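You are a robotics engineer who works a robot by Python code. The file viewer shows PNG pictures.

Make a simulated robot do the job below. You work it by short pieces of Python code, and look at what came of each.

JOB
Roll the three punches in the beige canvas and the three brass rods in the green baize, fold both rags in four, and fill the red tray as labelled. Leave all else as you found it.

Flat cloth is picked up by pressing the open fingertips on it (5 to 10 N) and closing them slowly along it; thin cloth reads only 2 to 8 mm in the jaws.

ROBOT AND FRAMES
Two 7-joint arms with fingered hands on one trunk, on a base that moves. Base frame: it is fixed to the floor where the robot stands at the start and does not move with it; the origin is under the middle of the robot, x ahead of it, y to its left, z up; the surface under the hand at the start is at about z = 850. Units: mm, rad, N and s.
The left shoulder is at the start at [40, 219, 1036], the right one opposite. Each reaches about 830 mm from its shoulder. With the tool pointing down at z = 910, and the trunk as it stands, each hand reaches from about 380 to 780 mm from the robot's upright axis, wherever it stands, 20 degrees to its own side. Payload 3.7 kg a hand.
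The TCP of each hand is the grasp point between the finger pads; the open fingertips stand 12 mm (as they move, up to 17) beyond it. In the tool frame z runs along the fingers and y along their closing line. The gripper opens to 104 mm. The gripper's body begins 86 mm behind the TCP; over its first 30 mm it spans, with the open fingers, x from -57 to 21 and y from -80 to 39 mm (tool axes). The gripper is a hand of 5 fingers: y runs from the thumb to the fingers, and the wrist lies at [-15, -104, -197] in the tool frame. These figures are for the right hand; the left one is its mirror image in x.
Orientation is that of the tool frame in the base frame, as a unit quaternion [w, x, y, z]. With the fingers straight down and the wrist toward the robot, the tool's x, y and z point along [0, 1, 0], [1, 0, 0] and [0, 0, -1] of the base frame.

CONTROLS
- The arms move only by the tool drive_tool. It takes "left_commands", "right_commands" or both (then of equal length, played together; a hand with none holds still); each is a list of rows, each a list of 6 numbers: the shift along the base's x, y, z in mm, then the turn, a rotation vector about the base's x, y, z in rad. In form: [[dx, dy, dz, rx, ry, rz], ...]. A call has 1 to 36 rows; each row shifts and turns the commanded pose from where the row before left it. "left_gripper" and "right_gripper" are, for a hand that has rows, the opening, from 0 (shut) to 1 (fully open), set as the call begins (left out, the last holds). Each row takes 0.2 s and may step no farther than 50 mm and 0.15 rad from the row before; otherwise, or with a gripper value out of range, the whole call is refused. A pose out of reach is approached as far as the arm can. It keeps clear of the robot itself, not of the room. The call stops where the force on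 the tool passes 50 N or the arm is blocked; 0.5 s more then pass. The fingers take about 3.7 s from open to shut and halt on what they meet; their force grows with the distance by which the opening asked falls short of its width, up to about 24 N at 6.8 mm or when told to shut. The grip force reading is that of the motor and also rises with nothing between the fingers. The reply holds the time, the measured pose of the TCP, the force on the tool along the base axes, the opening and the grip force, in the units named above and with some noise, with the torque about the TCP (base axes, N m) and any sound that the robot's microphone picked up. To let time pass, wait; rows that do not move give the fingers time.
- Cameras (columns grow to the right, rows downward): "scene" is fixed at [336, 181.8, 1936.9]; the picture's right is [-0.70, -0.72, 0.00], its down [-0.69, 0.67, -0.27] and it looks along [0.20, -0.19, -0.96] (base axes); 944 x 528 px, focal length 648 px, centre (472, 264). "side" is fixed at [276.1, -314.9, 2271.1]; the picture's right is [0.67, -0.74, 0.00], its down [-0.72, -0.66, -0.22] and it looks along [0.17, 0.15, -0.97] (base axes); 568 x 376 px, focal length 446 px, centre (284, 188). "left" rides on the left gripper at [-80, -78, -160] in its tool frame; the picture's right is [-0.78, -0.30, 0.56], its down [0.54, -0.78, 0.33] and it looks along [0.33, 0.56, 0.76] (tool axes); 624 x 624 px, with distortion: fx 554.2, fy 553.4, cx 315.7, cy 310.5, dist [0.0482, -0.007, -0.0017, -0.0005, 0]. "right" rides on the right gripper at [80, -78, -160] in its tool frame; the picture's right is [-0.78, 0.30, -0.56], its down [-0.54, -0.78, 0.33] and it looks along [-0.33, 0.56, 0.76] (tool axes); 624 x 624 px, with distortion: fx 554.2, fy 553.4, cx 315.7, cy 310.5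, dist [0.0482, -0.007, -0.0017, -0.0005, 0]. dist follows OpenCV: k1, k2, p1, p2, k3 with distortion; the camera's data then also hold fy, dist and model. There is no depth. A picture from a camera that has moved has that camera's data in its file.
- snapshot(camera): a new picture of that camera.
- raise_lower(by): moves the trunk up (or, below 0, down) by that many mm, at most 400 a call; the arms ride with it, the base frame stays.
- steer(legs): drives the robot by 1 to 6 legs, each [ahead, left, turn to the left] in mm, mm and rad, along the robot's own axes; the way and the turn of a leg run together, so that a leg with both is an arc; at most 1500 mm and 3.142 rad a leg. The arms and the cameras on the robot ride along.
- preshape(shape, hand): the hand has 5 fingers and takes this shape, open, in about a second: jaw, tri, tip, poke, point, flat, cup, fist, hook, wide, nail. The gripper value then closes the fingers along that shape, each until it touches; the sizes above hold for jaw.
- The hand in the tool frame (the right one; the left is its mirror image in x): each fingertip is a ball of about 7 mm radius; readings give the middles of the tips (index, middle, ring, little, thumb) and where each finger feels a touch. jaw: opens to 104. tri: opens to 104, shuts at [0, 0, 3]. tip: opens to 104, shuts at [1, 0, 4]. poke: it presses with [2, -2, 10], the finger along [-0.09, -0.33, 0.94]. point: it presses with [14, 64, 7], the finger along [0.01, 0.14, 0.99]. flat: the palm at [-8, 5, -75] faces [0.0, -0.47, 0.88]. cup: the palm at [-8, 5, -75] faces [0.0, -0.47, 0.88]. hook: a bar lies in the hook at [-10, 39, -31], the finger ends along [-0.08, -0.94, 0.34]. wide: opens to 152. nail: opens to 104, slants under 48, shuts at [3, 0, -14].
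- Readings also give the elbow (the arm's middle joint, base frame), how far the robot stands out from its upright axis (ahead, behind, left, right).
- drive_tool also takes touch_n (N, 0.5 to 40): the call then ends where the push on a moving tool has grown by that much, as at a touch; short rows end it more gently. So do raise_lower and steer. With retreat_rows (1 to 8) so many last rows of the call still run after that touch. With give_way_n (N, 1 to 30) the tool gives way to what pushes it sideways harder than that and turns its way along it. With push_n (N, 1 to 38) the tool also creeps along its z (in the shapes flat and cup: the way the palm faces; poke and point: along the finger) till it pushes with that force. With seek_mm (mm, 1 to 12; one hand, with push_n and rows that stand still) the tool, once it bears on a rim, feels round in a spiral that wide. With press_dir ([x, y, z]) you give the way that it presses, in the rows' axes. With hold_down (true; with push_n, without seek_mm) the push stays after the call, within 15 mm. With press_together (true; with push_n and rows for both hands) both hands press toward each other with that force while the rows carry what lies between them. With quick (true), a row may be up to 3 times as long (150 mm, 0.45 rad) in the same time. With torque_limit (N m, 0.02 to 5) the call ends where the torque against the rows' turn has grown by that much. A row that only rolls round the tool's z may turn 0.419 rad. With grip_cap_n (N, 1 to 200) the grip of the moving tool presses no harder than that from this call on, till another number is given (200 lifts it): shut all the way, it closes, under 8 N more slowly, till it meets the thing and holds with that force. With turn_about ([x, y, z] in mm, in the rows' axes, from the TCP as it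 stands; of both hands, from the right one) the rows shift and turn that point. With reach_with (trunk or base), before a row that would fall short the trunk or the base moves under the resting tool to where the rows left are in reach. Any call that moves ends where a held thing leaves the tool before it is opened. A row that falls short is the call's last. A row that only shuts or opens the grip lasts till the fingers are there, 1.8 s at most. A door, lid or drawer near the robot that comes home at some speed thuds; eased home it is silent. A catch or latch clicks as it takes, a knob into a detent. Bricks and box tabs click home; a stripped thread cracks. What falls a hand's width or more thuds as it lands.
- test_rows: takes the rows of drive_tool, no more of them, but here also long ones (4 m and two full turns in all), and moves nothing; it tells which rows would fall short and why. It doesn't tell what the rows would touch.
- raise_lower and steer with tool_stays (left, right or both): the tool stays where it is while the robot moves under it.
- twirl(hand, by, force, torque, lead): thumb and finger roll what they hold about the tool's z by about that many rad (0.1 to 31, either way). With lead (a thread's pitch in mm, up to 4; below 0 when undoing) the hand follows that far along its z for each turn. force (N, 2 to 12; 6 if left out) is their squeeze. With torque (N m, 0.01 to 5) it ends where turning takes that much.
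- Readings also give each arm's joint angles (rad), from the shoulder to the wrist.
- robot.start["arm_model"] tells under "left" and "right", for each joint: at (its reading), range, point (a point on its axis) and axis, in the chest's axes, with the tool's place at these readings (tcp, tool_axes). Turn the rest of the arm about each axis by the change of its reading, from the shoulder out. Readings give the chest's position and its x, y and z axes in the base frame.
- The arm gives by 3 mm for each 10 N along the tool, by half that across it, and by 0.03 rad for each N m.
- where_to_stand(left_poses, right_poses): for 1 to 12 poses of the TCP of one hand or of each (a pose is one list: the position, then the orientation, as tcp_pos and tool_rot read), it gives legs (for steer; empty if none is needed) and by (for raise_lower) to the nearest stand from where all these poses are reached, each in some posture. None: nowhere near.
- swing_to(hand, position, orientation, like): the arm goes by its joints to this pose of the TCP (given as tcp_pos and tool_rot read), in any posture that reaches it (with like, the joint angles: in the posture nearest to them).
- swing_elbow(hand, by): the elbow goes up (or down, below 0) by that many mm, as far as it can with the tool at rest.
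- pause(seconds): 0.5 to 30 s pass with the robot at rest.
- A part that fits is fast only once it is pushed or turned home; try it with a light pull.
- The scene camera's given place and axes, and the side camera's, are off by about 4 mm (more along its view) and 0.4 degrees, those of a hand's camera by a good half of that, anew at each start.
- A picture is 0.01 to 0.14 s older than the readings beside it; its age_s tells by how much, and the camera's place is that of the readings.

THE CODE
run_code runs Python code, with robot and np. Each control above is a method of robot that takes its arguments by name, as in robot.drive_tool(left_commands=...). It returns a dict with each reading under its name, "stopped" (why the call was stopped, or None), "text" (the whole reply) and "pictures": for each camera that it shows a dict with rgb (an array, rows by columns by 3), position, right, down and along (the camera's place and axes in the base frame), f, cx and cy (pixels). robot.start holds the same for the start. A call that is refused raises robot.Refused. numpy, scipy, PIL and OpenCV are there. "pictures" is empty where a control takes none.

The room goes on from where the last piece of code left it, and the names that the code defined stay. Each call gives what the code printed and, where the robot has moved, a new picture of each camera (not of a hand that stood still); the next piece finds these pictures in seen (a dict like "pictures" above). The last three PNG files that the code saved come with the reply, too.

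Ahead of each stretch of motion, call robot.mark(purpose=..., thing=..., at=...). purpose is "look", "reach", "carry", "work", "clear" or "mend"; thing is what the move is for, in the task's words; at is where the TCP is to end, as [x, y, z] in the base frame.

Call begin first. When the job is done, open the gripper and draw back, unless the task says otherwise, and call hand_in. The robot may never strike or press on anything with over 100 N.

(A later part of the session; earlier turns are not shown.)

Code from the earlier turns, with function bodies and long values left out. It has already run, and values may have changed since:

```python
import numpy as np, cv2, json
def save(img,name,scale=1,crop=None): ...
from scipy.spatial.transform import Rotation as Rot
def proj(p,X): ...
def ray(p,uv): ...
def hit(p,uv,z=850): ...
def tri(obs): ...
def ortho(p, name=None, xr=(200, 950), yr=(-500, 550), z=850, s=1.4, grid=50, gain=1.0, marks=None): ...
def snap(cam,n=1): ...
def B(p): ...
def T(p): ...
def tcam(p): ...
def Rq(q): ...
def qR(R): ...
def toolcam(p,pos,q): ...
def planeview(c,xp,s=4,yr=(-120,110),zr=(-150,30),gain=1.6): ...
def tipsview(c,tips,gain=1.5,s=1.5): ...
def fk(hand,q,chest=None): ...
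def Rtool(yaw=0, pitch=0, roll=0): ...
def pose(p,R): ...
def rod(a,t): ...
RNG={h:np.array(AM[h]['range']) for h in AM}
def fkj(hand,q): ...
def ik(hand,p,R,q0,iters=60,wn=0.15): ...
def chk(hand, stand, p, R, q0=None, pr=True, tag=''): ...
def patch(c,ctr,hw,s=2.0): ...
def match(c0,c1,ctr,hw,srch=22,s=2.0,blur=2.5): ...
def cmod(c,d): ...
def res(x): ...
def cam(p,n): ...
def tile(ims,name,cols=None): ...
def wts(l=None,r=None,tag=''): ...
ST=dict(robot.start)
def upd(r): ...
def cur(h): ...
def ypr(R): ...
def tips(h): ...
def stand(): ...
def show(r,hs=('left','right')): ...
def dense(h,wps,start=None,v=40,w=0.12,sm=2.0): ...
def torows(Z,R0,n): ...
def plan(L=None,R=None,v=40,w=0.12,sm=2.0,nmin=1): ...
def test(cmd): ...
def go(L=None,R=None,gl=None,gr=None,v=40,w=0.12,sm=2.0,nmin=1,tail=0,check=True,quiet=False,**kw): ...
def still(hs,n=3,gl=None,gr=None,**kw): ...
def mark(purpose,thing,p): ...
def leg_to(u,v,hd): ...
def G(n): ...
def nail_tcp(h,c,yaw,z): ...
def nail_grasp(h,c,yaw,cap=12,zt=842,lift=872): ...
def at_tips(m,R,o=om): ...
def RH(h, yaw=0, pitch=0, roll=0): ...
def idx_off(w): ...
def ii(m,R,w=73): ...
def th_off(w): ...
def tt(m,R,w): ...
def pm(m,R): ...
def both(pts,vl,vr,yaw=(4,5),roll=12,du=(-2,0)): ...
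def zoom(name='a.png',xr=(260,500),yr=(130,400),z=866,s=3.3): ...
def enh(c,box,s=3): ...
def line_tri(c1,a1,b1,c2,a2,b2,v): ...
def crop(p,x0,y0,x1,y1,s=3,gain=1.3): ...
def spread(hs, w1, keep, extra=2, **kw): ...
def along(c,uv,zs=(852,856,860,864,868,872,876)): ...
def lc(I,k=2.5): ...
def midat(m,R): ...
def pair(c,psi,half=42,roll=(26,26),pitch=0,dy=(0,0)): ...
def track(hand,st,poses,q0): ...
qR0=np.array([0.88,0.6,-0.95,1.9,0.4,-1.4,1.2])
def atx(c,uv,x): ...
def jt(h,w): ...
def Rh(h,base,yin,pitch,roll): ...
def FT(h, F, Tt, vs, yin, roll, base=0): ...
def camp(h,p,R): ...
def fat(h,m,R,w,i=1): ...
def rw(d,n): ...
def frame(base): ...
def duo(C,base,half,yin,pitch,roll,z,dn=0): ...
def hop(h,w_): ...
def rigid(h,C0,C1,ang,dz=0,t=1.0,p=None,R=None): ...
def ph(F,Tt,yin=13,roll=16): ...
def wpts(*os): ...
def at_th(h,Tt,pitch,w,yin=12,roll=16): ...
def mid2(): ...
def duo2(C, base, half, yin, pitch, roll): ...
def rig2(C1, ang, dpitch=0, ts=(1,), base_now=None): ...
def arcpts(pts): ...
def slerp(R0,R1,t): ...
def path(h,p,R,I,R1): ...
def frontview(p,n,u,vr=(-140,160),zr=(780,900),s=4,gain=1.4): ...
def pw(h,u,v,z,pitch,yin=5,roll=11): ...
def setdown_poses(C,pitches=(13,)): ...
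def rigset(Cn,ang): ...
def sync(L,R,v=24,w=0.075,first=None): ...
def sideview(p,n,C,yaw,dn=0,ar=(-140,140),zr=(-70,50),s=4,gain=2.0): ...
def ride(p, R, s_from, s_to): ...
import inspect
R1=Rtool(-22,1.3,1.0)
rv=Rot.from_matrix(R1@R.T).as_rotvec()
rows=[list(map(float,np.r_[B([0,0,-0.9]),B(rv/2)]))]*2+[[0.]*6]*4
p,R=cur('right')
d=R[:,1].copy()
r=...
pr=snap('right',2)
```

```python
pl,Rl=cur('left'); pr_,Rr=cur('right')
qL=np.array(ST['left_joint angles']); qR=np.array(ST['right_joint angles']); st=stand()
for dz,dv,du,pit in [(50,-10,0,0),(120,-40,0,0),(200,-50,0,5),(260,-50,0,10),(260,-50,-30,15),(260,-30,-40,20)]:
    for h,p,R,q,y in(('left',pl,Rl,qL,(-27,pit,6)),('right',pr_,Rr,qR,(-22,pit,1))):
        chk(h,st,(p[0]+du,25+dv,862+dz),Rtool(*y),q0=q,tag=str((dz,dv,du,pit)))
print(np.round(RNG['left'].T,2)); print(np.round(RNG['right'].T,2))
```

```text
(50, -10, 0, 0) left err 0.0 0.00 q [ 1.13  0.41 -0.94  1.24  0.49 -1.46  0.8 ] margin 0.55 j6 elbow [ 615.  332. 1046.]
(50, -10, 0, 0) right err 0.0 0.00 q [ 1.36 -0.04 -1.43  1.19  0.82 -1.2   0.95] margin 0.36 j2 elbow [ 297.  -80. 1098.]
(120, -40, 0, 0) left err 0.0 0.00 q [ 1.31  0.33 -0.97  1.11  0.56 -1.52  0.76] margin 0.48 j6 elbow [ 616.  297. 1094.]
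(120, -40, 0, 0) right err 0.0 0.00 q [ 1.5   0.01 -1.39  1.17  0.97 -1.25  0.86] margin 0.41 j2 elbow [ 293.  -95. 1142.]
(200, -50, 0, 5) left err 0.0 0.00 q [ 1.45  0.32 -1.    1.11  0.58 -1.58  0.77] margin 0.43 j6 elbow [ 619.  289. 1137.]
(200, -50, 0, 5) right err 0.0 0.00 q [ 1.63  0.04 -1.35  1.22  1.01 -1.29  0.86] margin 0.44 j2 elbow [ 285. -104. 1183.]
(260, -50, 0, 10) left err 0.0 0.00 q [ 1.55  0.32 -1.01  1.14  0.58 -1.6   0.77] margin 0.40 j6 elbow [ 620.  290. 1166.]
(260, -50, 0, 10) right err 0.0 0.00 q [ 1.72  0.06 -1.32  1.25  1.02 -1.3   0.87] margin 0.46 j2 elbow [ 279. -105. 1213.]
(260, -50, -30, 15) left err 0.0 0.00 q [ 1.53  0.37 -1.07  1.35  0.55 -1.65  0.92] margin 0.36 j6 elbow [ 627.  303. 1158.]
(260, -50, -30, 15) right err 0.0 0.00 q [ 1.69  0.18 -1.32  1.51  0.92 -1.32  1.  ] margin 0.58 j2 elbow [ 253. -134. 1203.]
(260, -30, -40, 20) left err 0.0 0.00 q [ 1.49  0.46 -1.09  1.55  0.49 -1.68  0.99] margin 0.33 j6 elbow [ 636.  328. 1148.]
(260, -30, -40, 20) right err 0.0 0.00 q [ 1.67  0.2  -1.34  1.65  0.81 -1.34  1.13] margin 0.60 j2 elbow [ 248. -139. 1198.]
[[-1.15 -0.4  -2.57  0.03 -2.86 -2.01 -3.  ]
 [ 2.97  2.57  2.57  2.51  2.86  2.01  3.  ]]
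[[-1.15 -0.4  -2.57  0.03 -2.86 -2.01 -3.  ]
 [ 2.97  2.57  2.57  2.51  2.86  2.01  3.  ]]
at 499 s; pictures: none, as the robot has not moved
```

```python
pl,Rl=cur('left'); pr_,Rr=cur('right')
mark('carry','white rag',(670,-20,1105))
L=[((789,16,900),Rtool(-27,0,6),10),((788,5,935),Rtool(-27,0,6),16),((788,-15,1010),Rtool(-27,2,5),22),((786,-24,1110),Rtool(-27,6,4),24)]
Rr_=[((670,28,890),Rtool(-21.7,1,1),10),((669,17,931),Rtool(-22,1,1),16),((668,-8,1008),Rtool(-22,2,1),22),((666,-20,1108),Rtool(-22,6,1),24)]
L=[(np.array(a,float),b,c) for a,b,c in L]; Rr_=[(np.array(a,float),b,c) for a,b,c in Rr_]
L[0]=(L[0][0],L[0][1],10)
Lo,Ro=sync(L,Rr_)
r=go(Lo,Ro,tail=1)
print(np.round(tips('right')[[0,1,4]],1),np.round(tips('left')[[0,4]],1))
```

```text
t 502.8 stopped None stand [ 159.  294.  -42. 1161.] {"left joints allow a turn about the tool's z of": [1.396, -0.524], "right joints allow a turn about the tool's z of": [0.698, -1.222]}
  left [ 786.  -24. 1110.] ypr [-27.    5.7   4.4] F [-0.   0.3 -0.6] M [-0.06 -0.01 -0.04] w 0.0 gf 6.5 el [ 612.  272. 1140.] q [ 1.45  0.26 -0.78  1.13  0.44 -1.69  0.66]
  right [ 666.1  -20.  1105.6] ypr [-22.4   5.7   1. ] F [-0.6 -0.4 -0.2] M [ 0.03 -0.08  0.04] w 0.0 gf 17.9 el [ 283. -101. 1211.] q [ 1.71  0.04 -1.33  1.23  1.06 -1.35  0.87]
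[[ 670.8  -10.8 1101.9]
 [ 665.   -27.3 1100.7]
 [ 656.9  -17.3 1101.2]] [[ 786.4  -28.  1105.8]
 [ 776.9  -19.  1104.7]]
at 503 s; pictures: scene, right, left, side
```

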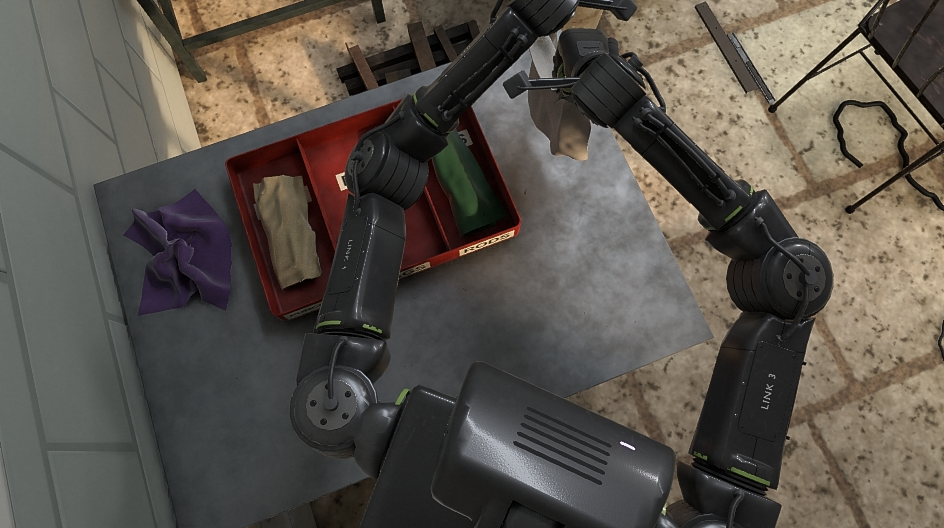

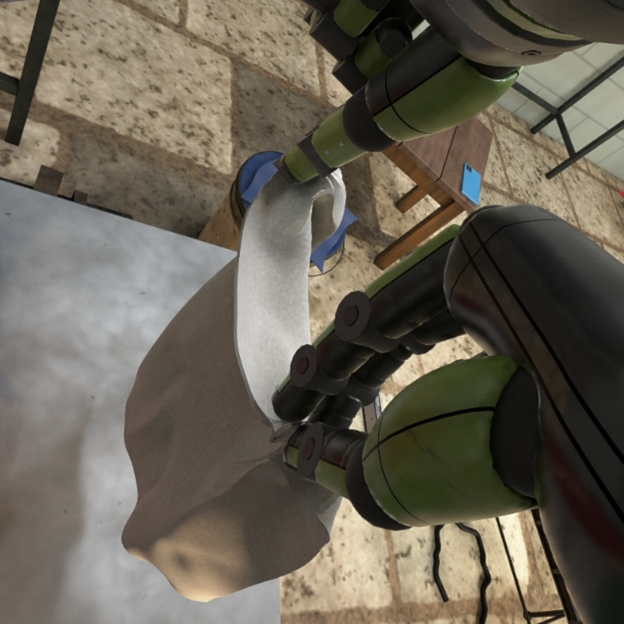

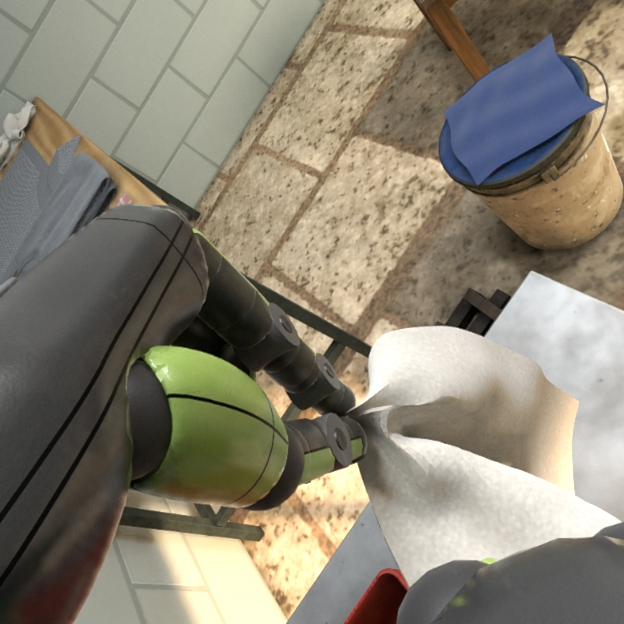

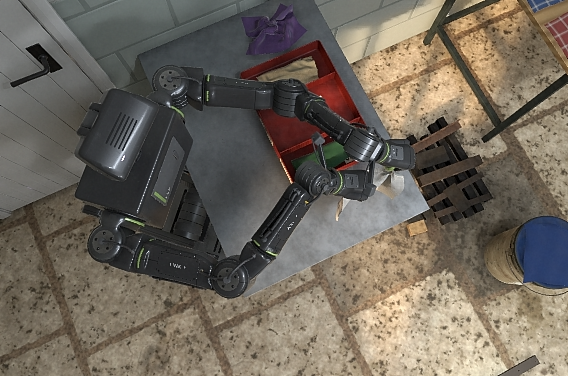

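```python
ps={n:snap(n,2) for n in ('scene','side','left','right')}
tile([crop(ps['scene'],480,0,660,180,5),crop(ps['side'],310,130,430,250,7.5)],'a.png',2)
tile([crop(ps['left'],300,280,624,624,2.7),crop(ps['right'],90,130,420,624,1.9)],'b.png',2)
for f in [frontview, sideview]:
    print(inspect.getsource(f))
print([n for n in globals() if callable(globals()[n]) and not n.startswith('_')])
```

```text
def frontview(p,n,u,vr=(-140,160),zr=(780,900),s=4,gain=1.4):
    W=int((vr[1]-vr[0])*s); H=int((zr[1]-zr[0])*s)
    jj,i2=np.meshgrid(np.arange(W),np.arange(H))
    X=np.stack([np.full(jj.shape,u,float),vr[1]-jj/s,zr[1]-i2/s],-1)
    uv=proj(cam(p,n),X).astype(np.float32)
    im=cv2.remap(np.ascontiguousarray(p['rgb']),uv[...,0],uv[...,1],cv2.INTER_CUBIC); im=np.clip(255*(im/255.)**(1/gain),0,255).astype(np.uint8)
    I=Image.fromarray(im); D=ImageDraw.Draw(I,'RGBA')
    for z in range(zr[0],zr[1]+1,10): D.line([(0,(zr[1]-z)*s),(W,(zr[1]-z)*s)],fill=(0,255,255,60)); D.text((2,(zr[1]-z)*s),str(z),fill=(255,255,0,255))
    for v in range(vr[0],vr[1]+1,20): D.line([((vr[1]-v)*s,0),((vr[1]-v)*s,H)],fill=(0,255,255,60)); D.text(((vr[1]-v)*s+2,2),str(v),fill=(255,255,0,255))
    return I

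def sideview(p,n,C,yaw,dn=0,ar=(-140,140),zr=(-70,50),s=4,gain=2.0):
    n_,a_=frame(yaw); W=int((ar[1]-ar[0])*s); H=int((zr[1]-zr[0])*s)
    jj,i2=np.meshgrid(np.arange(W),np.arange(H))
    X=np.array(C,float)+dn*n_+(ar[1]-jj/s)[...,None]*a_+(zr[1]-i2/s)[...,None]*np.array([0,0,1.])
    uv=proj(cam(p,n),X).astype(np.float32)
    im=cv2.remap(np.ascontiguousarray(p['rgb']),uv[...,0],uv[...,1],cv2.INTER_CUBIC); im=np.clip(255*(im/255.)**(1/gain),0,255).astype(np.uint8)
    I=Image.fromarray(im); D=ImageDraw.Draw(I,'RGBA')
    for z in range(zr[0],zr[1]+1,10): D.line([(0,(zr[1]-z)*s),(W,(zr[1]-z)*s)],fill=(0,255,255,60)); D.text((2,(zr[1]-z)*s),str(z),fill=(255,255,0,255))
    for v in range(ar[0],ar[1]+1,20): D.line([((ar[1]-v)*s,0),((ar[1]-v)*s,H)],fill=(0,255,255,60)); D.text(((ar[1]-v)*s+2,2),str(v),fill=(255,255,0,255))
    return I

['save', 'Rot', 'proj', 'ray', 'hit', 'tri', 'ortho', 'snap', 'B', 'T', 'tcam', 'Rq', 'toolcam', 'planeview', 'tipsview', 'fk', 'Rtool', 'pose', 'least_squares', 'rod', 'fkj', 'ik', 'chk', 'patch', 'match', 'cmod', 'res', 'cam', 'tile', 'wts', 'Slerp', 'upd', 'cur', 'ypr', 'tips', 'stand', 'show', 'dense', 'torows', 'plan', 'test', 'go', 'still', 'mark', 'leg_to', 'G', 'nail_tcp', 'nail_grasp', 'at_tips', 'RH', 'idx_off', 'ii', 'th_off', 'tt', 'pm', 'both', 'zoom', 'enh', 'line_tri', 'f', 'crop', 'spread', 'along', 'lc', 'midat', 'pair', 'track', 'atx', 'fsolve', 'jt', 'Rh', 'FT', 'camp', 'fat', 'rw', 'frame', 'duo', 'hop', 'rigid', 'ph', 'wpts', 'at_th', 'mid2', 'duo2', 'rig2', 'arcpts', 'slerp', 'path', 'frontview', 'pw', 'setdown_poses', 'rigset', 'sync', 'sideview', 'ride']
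at 507 s; pictures: a.png, b.png
```

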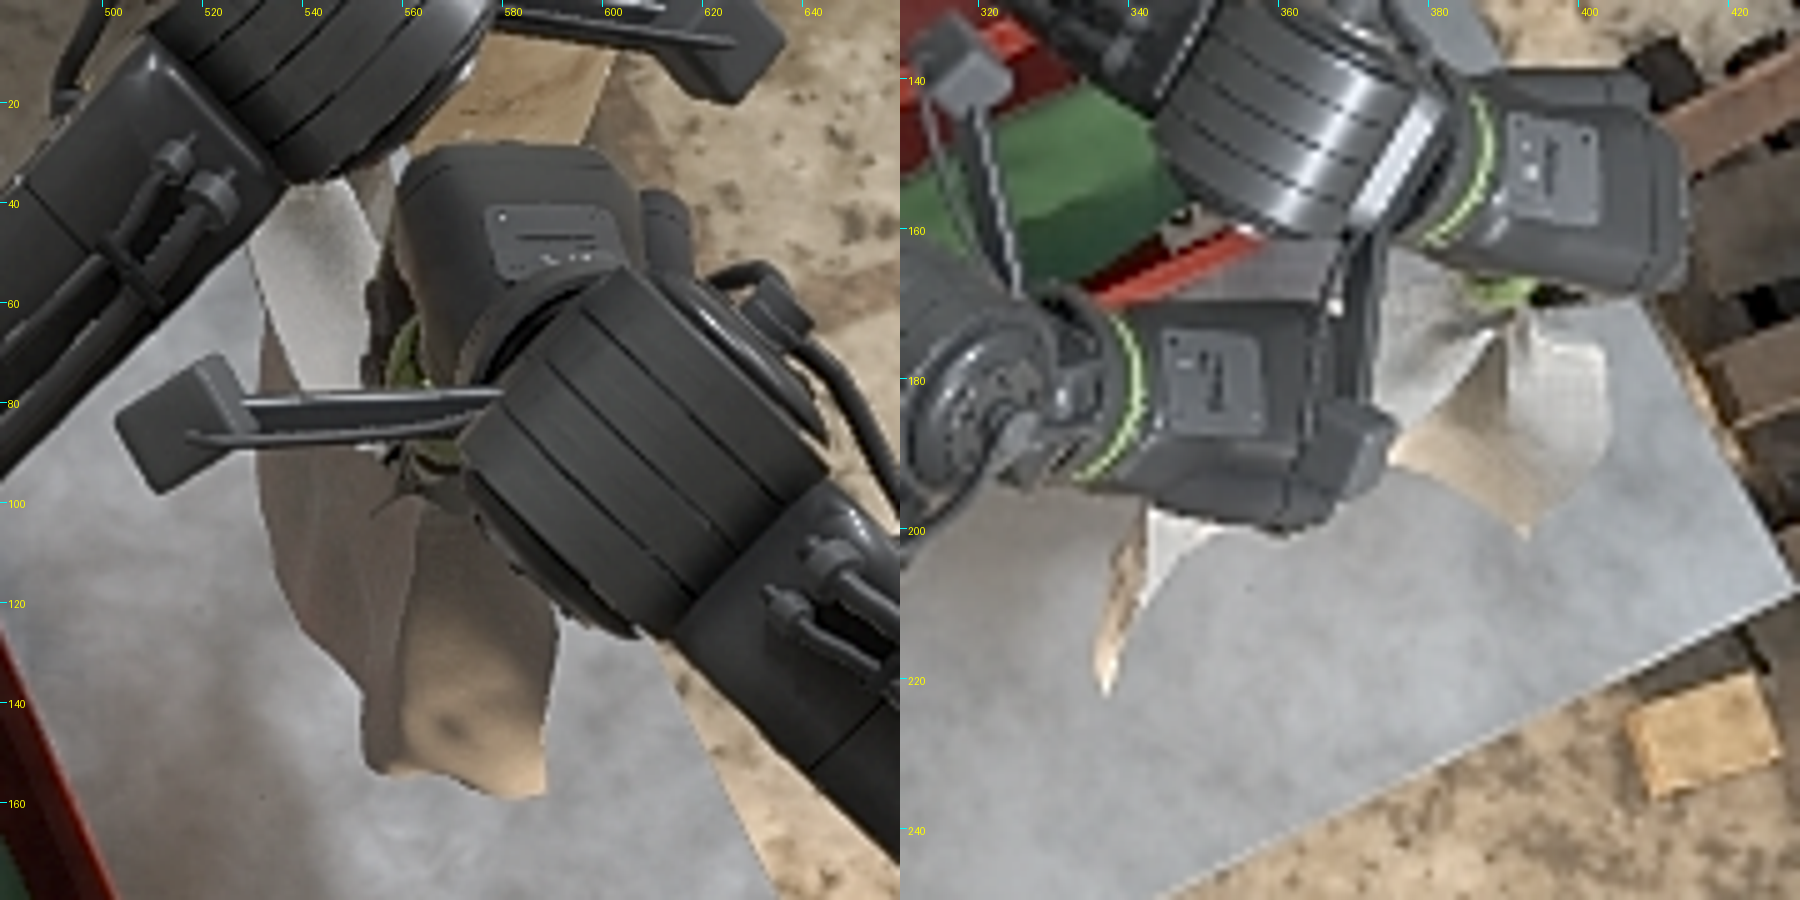

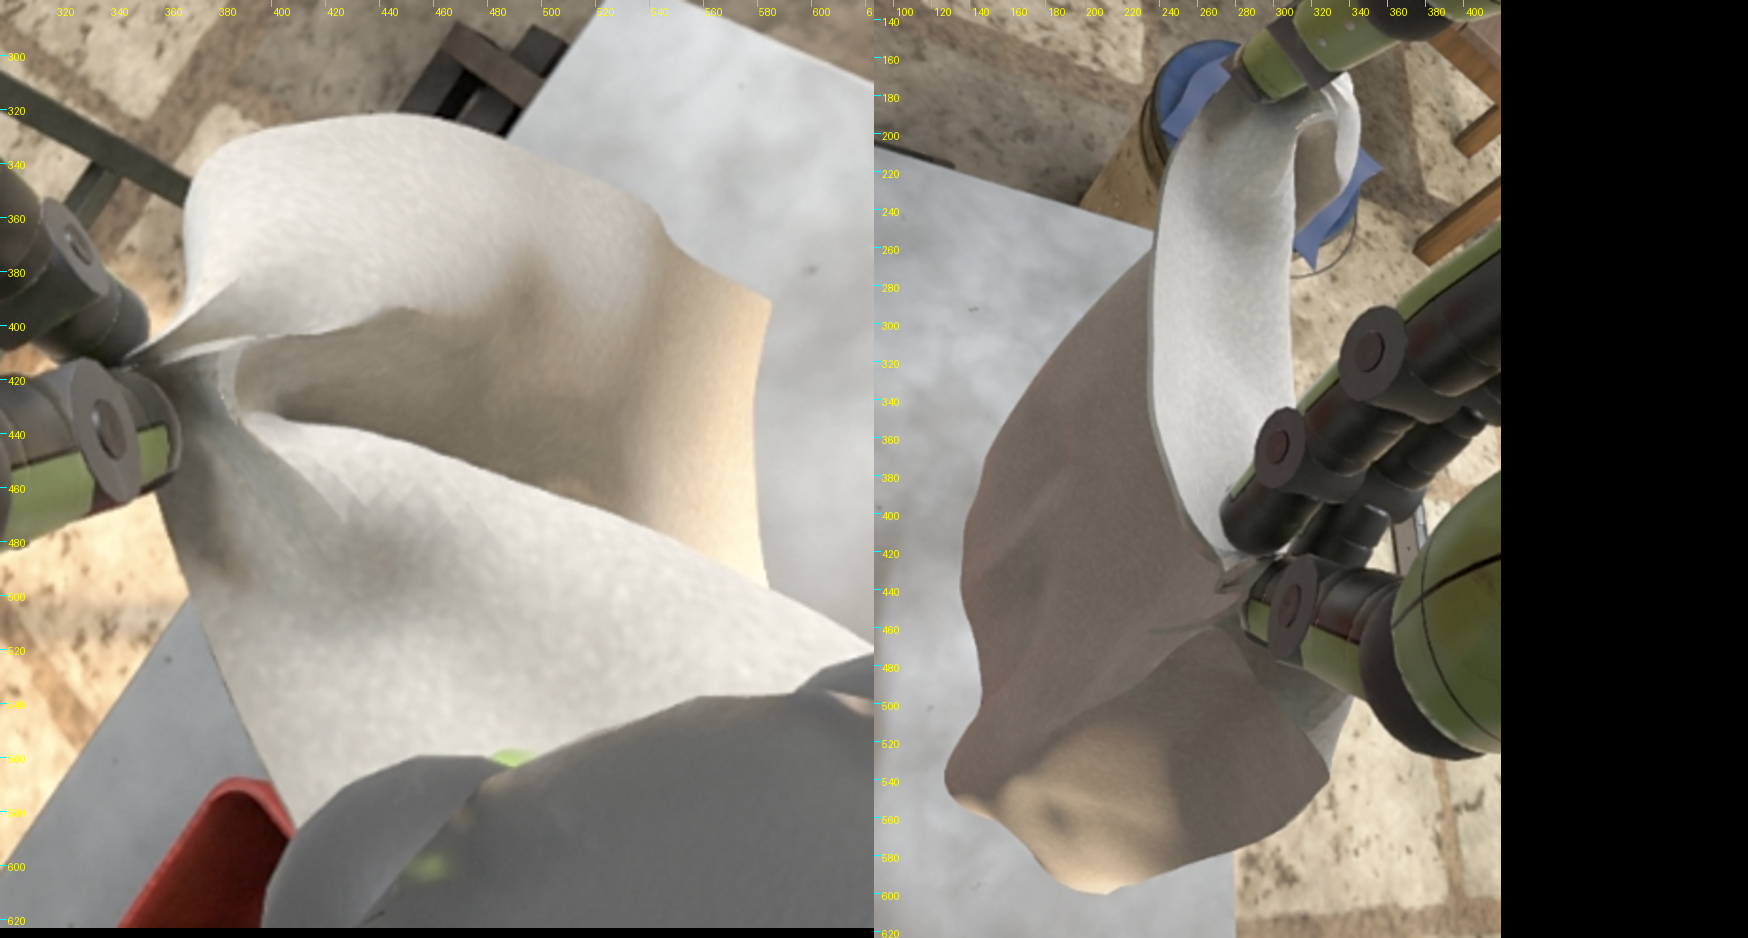

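```python
tile([ortho(cam(ps[n],n),None,xr=(-800,1300),yr=(-1300,850),z=0,s=0.45,grid=100,gain=1.3) for n in('scene','side')],'a.png',2)
for st in [(-20,-300,35,1160),(-60,-300,20,1160),(0,-400,45,1160),(-100,-250,10,1160),(-100,-350,20,1160),(50,-450,50,1160)]:
    print(st)
    for yaw in (90,75):
        chk('right',st,(416,-170,850),RH('right',yaw,57,0),q0=qR0,tag=' yaw%d'%yaw)
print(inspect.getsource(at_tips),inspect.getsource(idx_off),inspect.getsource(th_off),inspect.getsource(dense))
```

```text
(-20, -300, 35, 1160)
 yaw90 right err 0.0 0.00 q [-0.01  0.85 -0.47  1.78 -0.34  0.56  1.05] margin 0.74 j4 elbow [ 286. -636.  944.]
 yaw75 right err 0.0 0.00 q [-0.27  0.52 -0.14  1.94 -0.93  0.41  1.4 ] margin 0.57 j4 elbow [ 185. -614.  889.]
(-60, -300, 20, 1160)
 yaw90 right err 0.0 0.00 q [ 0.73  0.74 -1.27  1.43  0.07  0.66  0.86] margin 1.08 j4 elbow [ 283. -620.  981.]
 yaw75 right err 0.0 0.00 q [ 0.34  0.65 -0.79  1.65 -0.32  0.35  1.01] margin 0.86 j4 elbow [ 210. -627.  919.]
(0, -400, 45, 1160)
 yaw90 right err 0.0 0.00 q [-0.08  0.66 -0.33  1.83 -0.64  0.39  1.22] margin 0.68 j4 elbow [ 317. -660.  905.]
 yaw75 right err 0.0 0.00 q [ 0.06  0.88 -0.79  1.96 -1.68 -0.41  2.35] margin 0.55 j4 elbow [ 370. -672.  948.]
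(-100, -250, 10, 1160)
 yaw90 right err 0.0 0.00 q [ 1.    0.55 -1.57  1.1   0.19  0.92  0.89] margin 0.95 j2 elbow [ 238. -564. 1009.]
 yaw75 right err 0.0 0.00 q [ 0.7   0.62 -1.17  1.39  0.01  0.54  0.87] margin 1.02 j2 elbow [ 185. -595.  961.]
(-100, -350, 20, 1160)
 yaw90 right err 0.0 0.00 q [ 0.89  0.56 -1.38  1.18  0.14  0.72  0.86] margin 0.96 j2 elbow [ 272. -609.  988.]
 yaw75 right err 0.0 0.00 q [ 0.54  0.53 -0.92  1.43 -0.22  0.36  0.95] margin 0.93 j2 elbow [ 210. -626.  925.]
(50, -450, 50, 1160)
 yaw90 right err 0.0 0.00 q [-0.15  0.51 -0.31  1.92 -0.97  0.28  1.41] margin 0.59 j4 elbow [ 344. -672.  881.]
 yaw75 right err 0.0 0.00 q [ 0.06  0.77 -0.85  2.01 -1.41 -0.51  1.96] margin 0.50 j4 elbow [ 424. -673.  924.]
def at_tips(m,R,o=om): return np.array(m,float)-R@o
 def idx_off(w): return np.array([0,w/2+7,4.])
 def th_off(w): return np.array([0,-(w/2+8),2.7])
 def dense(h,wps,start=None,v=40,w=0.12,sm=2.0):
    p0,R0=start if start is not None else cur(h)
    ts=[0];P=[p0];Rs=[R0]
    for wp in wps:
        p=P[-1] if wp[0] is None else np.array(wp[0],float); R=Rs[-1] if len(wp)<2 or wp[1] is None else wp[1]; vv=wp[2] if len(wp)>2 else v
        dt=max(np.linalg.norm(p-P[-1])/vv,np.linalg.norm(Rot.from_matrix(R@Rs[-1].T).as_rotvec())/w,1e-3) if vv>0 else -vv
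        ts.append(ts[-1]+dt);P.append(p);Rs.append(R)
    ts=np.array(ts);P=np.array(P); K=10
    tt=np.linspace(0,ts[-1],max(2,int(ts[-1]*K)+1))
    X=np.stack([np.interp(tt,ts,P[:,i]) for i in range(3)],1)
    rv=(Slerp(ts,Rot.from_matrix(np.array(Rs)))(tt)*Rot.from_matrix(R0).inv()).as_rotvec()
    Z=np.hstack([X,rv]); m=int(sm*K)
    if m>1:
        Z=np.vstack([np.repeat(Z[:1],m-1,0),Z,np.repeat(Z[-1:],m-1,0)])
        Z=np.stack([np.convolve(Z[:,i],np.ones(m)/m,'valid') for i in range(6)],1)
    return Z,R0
at 507 s; pictures: a.png
```

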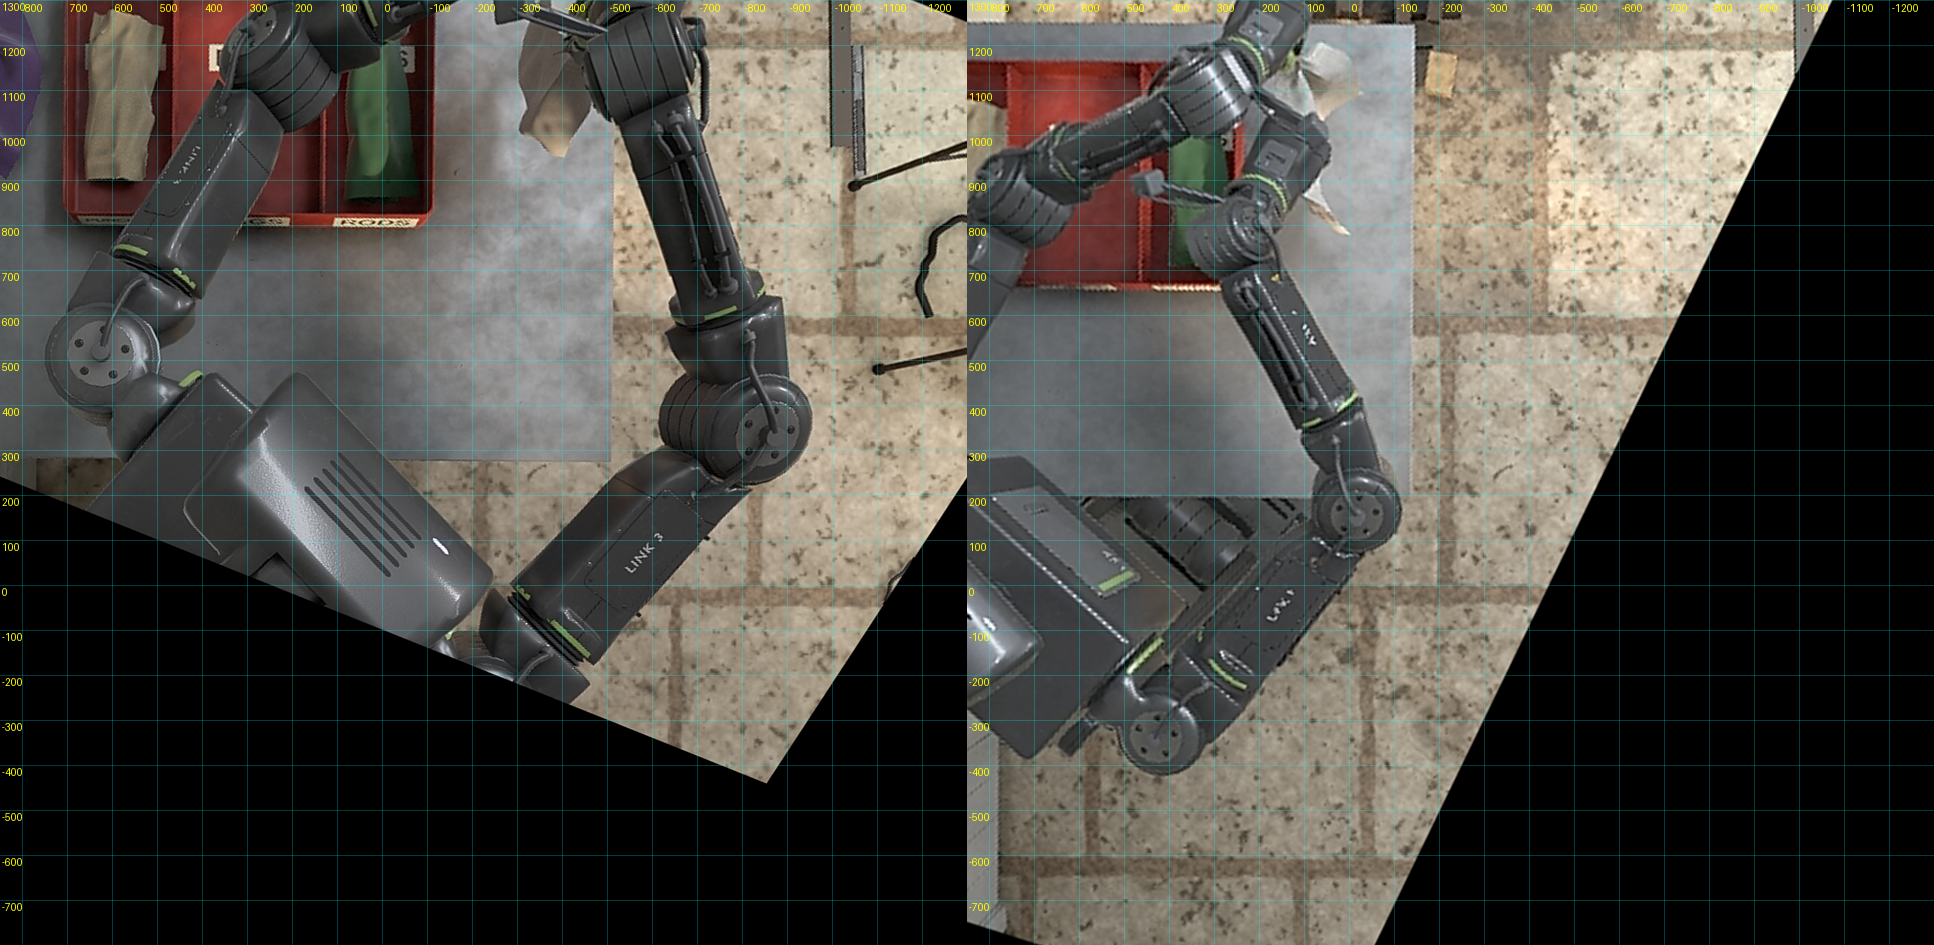

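```python
cs,cd,cl,cr=[cam(ps[n],n) for n in('scene','side','left','right')]
try:
    print('B',tri([(cs,(587,158)),(cd,(337,222))]))
    print('C',tri([(cl,(585,391)),(cd,(393,201))]))
except Exception as e: print(e)
qL=np.array(ST['left_joint angles']); qR=np.array(ST['right_joint angles'])
for st in [(-205,250,-42,1160),(-205,200,-42,1160),(-170,270,-48,1160)]:
    print(st)
    for v,z in [(-190,1108),(-190,1000),(-80,920),(47,862)]:
        chk('left',st,(422,v-4,z),Rtool(-27,0,4),q0=qL,tag=str((v,z))); chk('right',st,(302,v,z),Rtool(-22,1,1),q0=qR,tag=str((v,z)))
```

```text
B (array([620.36117453, -73.87228852, 905.19777311]), [array([0.4, 0.4]), array([ 0.2, -0.3])])
C (array([815.50779872, -90.48736568, 874.70627884]), [array([-3.5, -0.3]), array([-0.3,  0.5])])
(-205, 250, -42, 1160)
(-190, 1108) left err 39.8 0.04 q [ 1.77 -0.22 -0.82  0.05  0.46 -1.25  0.53] margin 0.02 j4 elbow [ 137.  123. 1235.]
(-190, 1108) right err 0.0 0.00 q [ 1.73  0.04 -1.31  0.77  1.27 -1.25  0.39] margin 0.45 j2 elbow [ -85. -146. 1218.]
(-190, 1000) left err 26.8 0.03 q [ 1.6  -0.23 -0.87  0.05  0.45 -1.11  0.6 ] margin 0.02 j4 elbow [ 141.  116. 1184.]
(-190, 1000) right err 0.0 0.00 q [ 1.54  0.11 -1.36  0.92  1.13 -1.12  0.5 ] margin 0.51 j2 elbow [ -96. -165. 1155.]
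(-80, 920) left err 0.0 0.00 q [ 1.2   0.26 -0.92  1.01  0.45 -1.4   0.78] margin 0.61 j6 elbow [ 235.  236. 1061.]
(-80, 920) right err 0.0 0.00 q [ 1.41  0.05 -1.46  1.17  0.9  -1.12  0.88] margin 0.45 j2 elbow [ -84. -147. 1111.]
(47, 862) left err 0.0 0.00 q [ 0.91  0.63 -0.85  1.5   0.49 -1.41  0.84] margin 0.60 j6 elbow [ 251.  369. 1008.]
(47, 862) right err 0.0 0.00 q [ 1.29 -0.16 -1.56  1.2   0.7  -1.19  1.15] margin 0.24 j2 elbow [ -52.  -87. 1076.]
(-205, 200, -42, 1160)
(-190, 1108) left err 4.3 0.01 q [ 1.74 -0.11 -0.85  0.22  0.53 -1.35  0.51] margin 0.19 j4 elbow [ 166.   92. 1227.]
(-190, 1108) right err 0.0 0.00 q [ 1.74  0.04 -1.35  0.93  1.25 -1.28  0.56] margin 0.45 j2 elbow [ -85. -195. 1221.]
(-190, 1000) left err 0.0 0.00 q [ 1.48  0.   -0.92  0.52  0.5  -1.32  0.66] margin 0.40 j2 elbow [ 197.  111. 1144.]
(-190, 1000) right err 0.0 0.00 q [ 1.54  0.1  -1.39  1.06  1.08 -1.16  0.67] margin 0.50 j2 elbow [ -92. -212. 1156.]
(-80, 920) left err 0.0 0.00 q [ 1.13  0.43 -0.92  1.26  0.5  -1.47  0.82] margin 0.54 j6 elbow [ 253.  239. 1047.]
(-80, 920) right err 0.0 0.00 q [ 1.41 -0.02 -1.5   1.23  0.87 -1.18  1.  ] margin 0.38 j2 elbow [ -71. -181. 1113.]
(47, 862) left err 0.0 0.00 q [ 0.82  0.77 -0.8   1.65  0.53 -1.4   0.85] margin 0.61 j6 elbow [ 250.  369. 1009.]
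(47, 862) right err 0.0 0.00 q [ 1.28 -0.27 -1.57  1.18  0.67 -1.24  1.22] margin 0.14 j2 elbow [ -38. -107. 1074.]
(-170, 270, -48, 1160)
(-190, 1108) left err 18.2 0.02 q [ 1.78 -0.18 -0.83  0.05  0.45 -1.3   0.58] margin 0.02 j4 elbow [ 167.  115. 1240.]
(-190, 1108) right err 0.0 0.00 q [ 1.73  0.   -1.31  0.76  1.3  -1.24  0.32] margin 0.41 j2 elbow [ -83. -128. 1218.]
(-190, 1000) left err 4.0 0.01 q [ 1.56 -0.13 -0.89  0.21  0.44 -1.23  0.69] margin 0.18 j4 elbow [ 189.  116. 1171.]
(-190, 1000) right err 0.0 0.00 q [ 1.54  0.07 -1.35  0.92  1.17 -1.1   0.43] margin 0.47 j2 elbow [ -95. -146. 1154.]
(-80, 920) left err 0.0 0.00 q [ 1.16  0.38 -0.94  1.21  0.47 -1.51  0.92] margin 0.50 j6 elbow [ 285.  247. 1051.]
(-80, 920) right err 0.0 0.00 q [ 1.4   0.03 -1.47  1.22  0.92 -1.11  0.83] margin 0.43 j2 elbow [ -88. -134. 1109.]
(47, 862) left err 0.0 0.00 q [ 0.85  0.74 -0.86  1.68  0.49 -1.49  1.  ] margin 0.52 j6 elbow [ 300.  379. 1010.]
(47, 862) right err 0.0 0.00 q [ 1.28 -0.16 -1.57  1.29  0.7  -1.19  1.13] margin 0.25 j2 elbow [ -55.  -83. 1072.]
at 507 s; pictures: none, as the robot has not moved
```

```python
mark('carry','white rag',(305,-112,1107))
r=upd(robot.steer(legs=[leg_to(-202,204,-42)])); show(r)
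```

```text
t 509.7 stopped None stand [-197.  195.  -43. 1161.] {}
  left [ 422.5 -129.6 1110.2] ypr [-27.9   6.    4.3] F [ 0.4  0.2 -0.5] M [-0.03  0.02 -0.04] w 0.0 gf 6.7 el [ 254.  171. 1139.] q [ 1.45  0.26 -0.78  1.14  0.44 -1.69  0.67]
  right [ 302.7 -123.8 1105.6] ypr [-23.3   5.8   0.9] F [-0.3 -0.2  0.2] M [ 0.03 -0.02  0.02] w 0.0 gf 17.9 el [ -81. -198. 1211.] q [ 1.71  0.04 -1.33  1.23  1.06 -1.34  0.87]
at 510 s; pictures: scene, right, left, side
```

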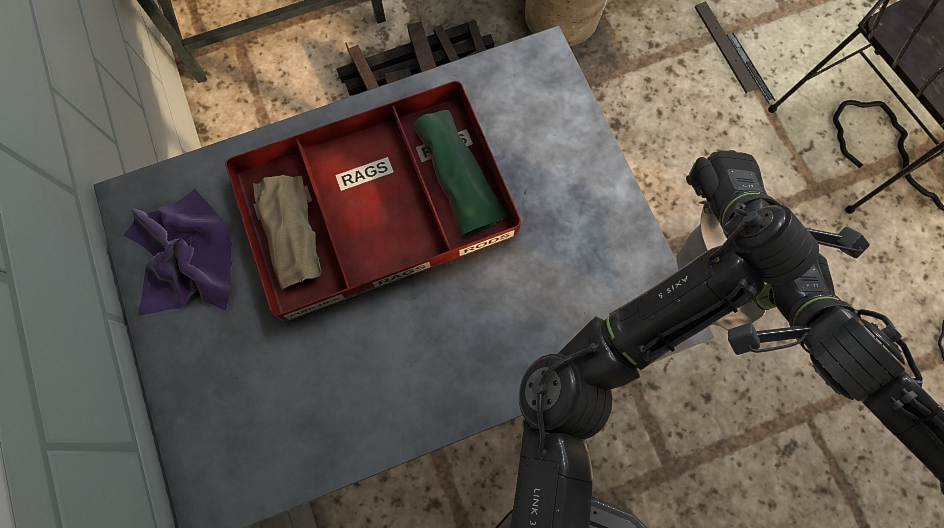

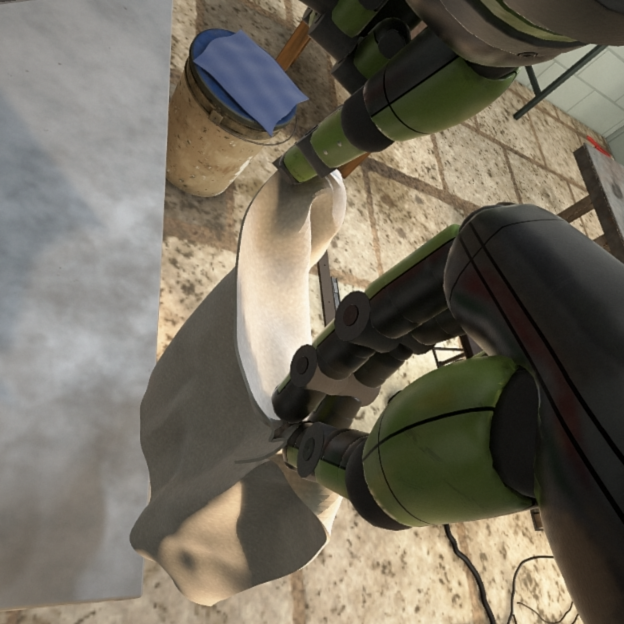

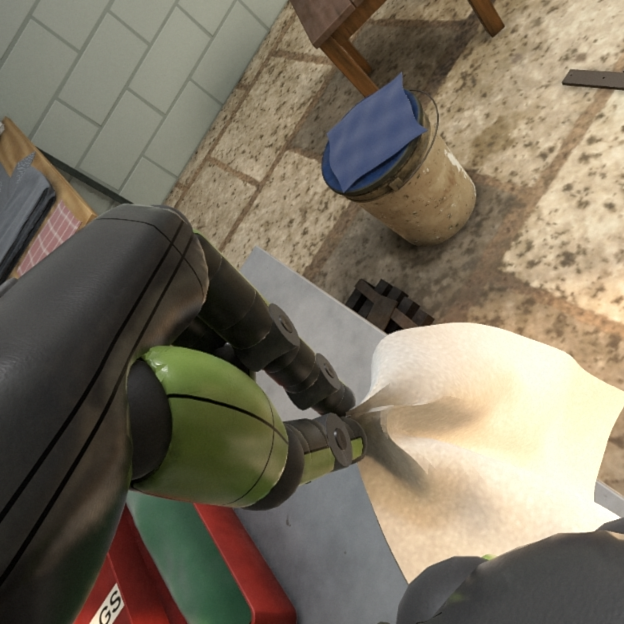

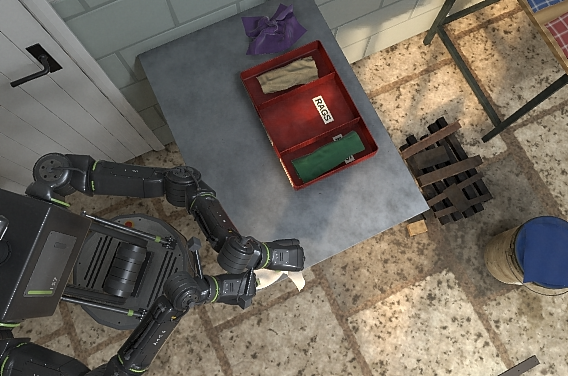

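```python
mark('carry','white rag',(303,30,872))
pts=[(-160,1090,5,20),(-166,1030,3,26),(-150,975,2,26),(-105,925,1,24),(-45,895,1,20),(5,878,1,18),(30,872,1,14)]
L=[(np.array([424.,v-4,z+2]),Rtool(-27,pt-1,4),sp) for v,z,pt,sp in pts]
Rr_=[(np.array([304.,v,z]),Rtool(-22,pt,1),sp) for v,z,pt,sp in pts]
Lo,Ro=sync(L,Rr_)
r=go(Lo,Ro,tail=1)
ps={n:snap(n,2) for n in ('scene','side','left','right')}
tile([ortho(cam(ps[n],n),None,xr=(200,520),yr=(-220,120),z=852,s=2.7,grid=20,gain=1.2) for n in('scene','side','left','right')],'a.png',2)
```

```text
t 514.1 stopped None stand [-197.  195.  -43. 1161.] {"left joints allow a turn about the tool's z of": [2.094, -2.094], "right joints allow a turn about the tool's z of": [0.349, -1.571]}
  left [424.  26. 874.] ypr [-27.   -0.2   3.7] F [ 0.1  0.1 -0.1] M [-0.02 -0.01 -0.02] w 0.0 gf 6.9 el [252. 348. 997.] q [ 0.79  0.71 -0.7   1.66  0.48 -1.48  0.8 ]
  right [304.2  30.7 871.8] ypr [-22.    1.    1.1] F [-0.4 -0.5  0.2] M [ 0.05 -0.04  0.04] w 0.0 gf 18.4 el [ -39. -124. 1084.] q [ 1.31 -0.22 -1.58  1.23  0.71 -1.24  1.23]
at 515 s; pictures: scene, right, left, side, a.png
```

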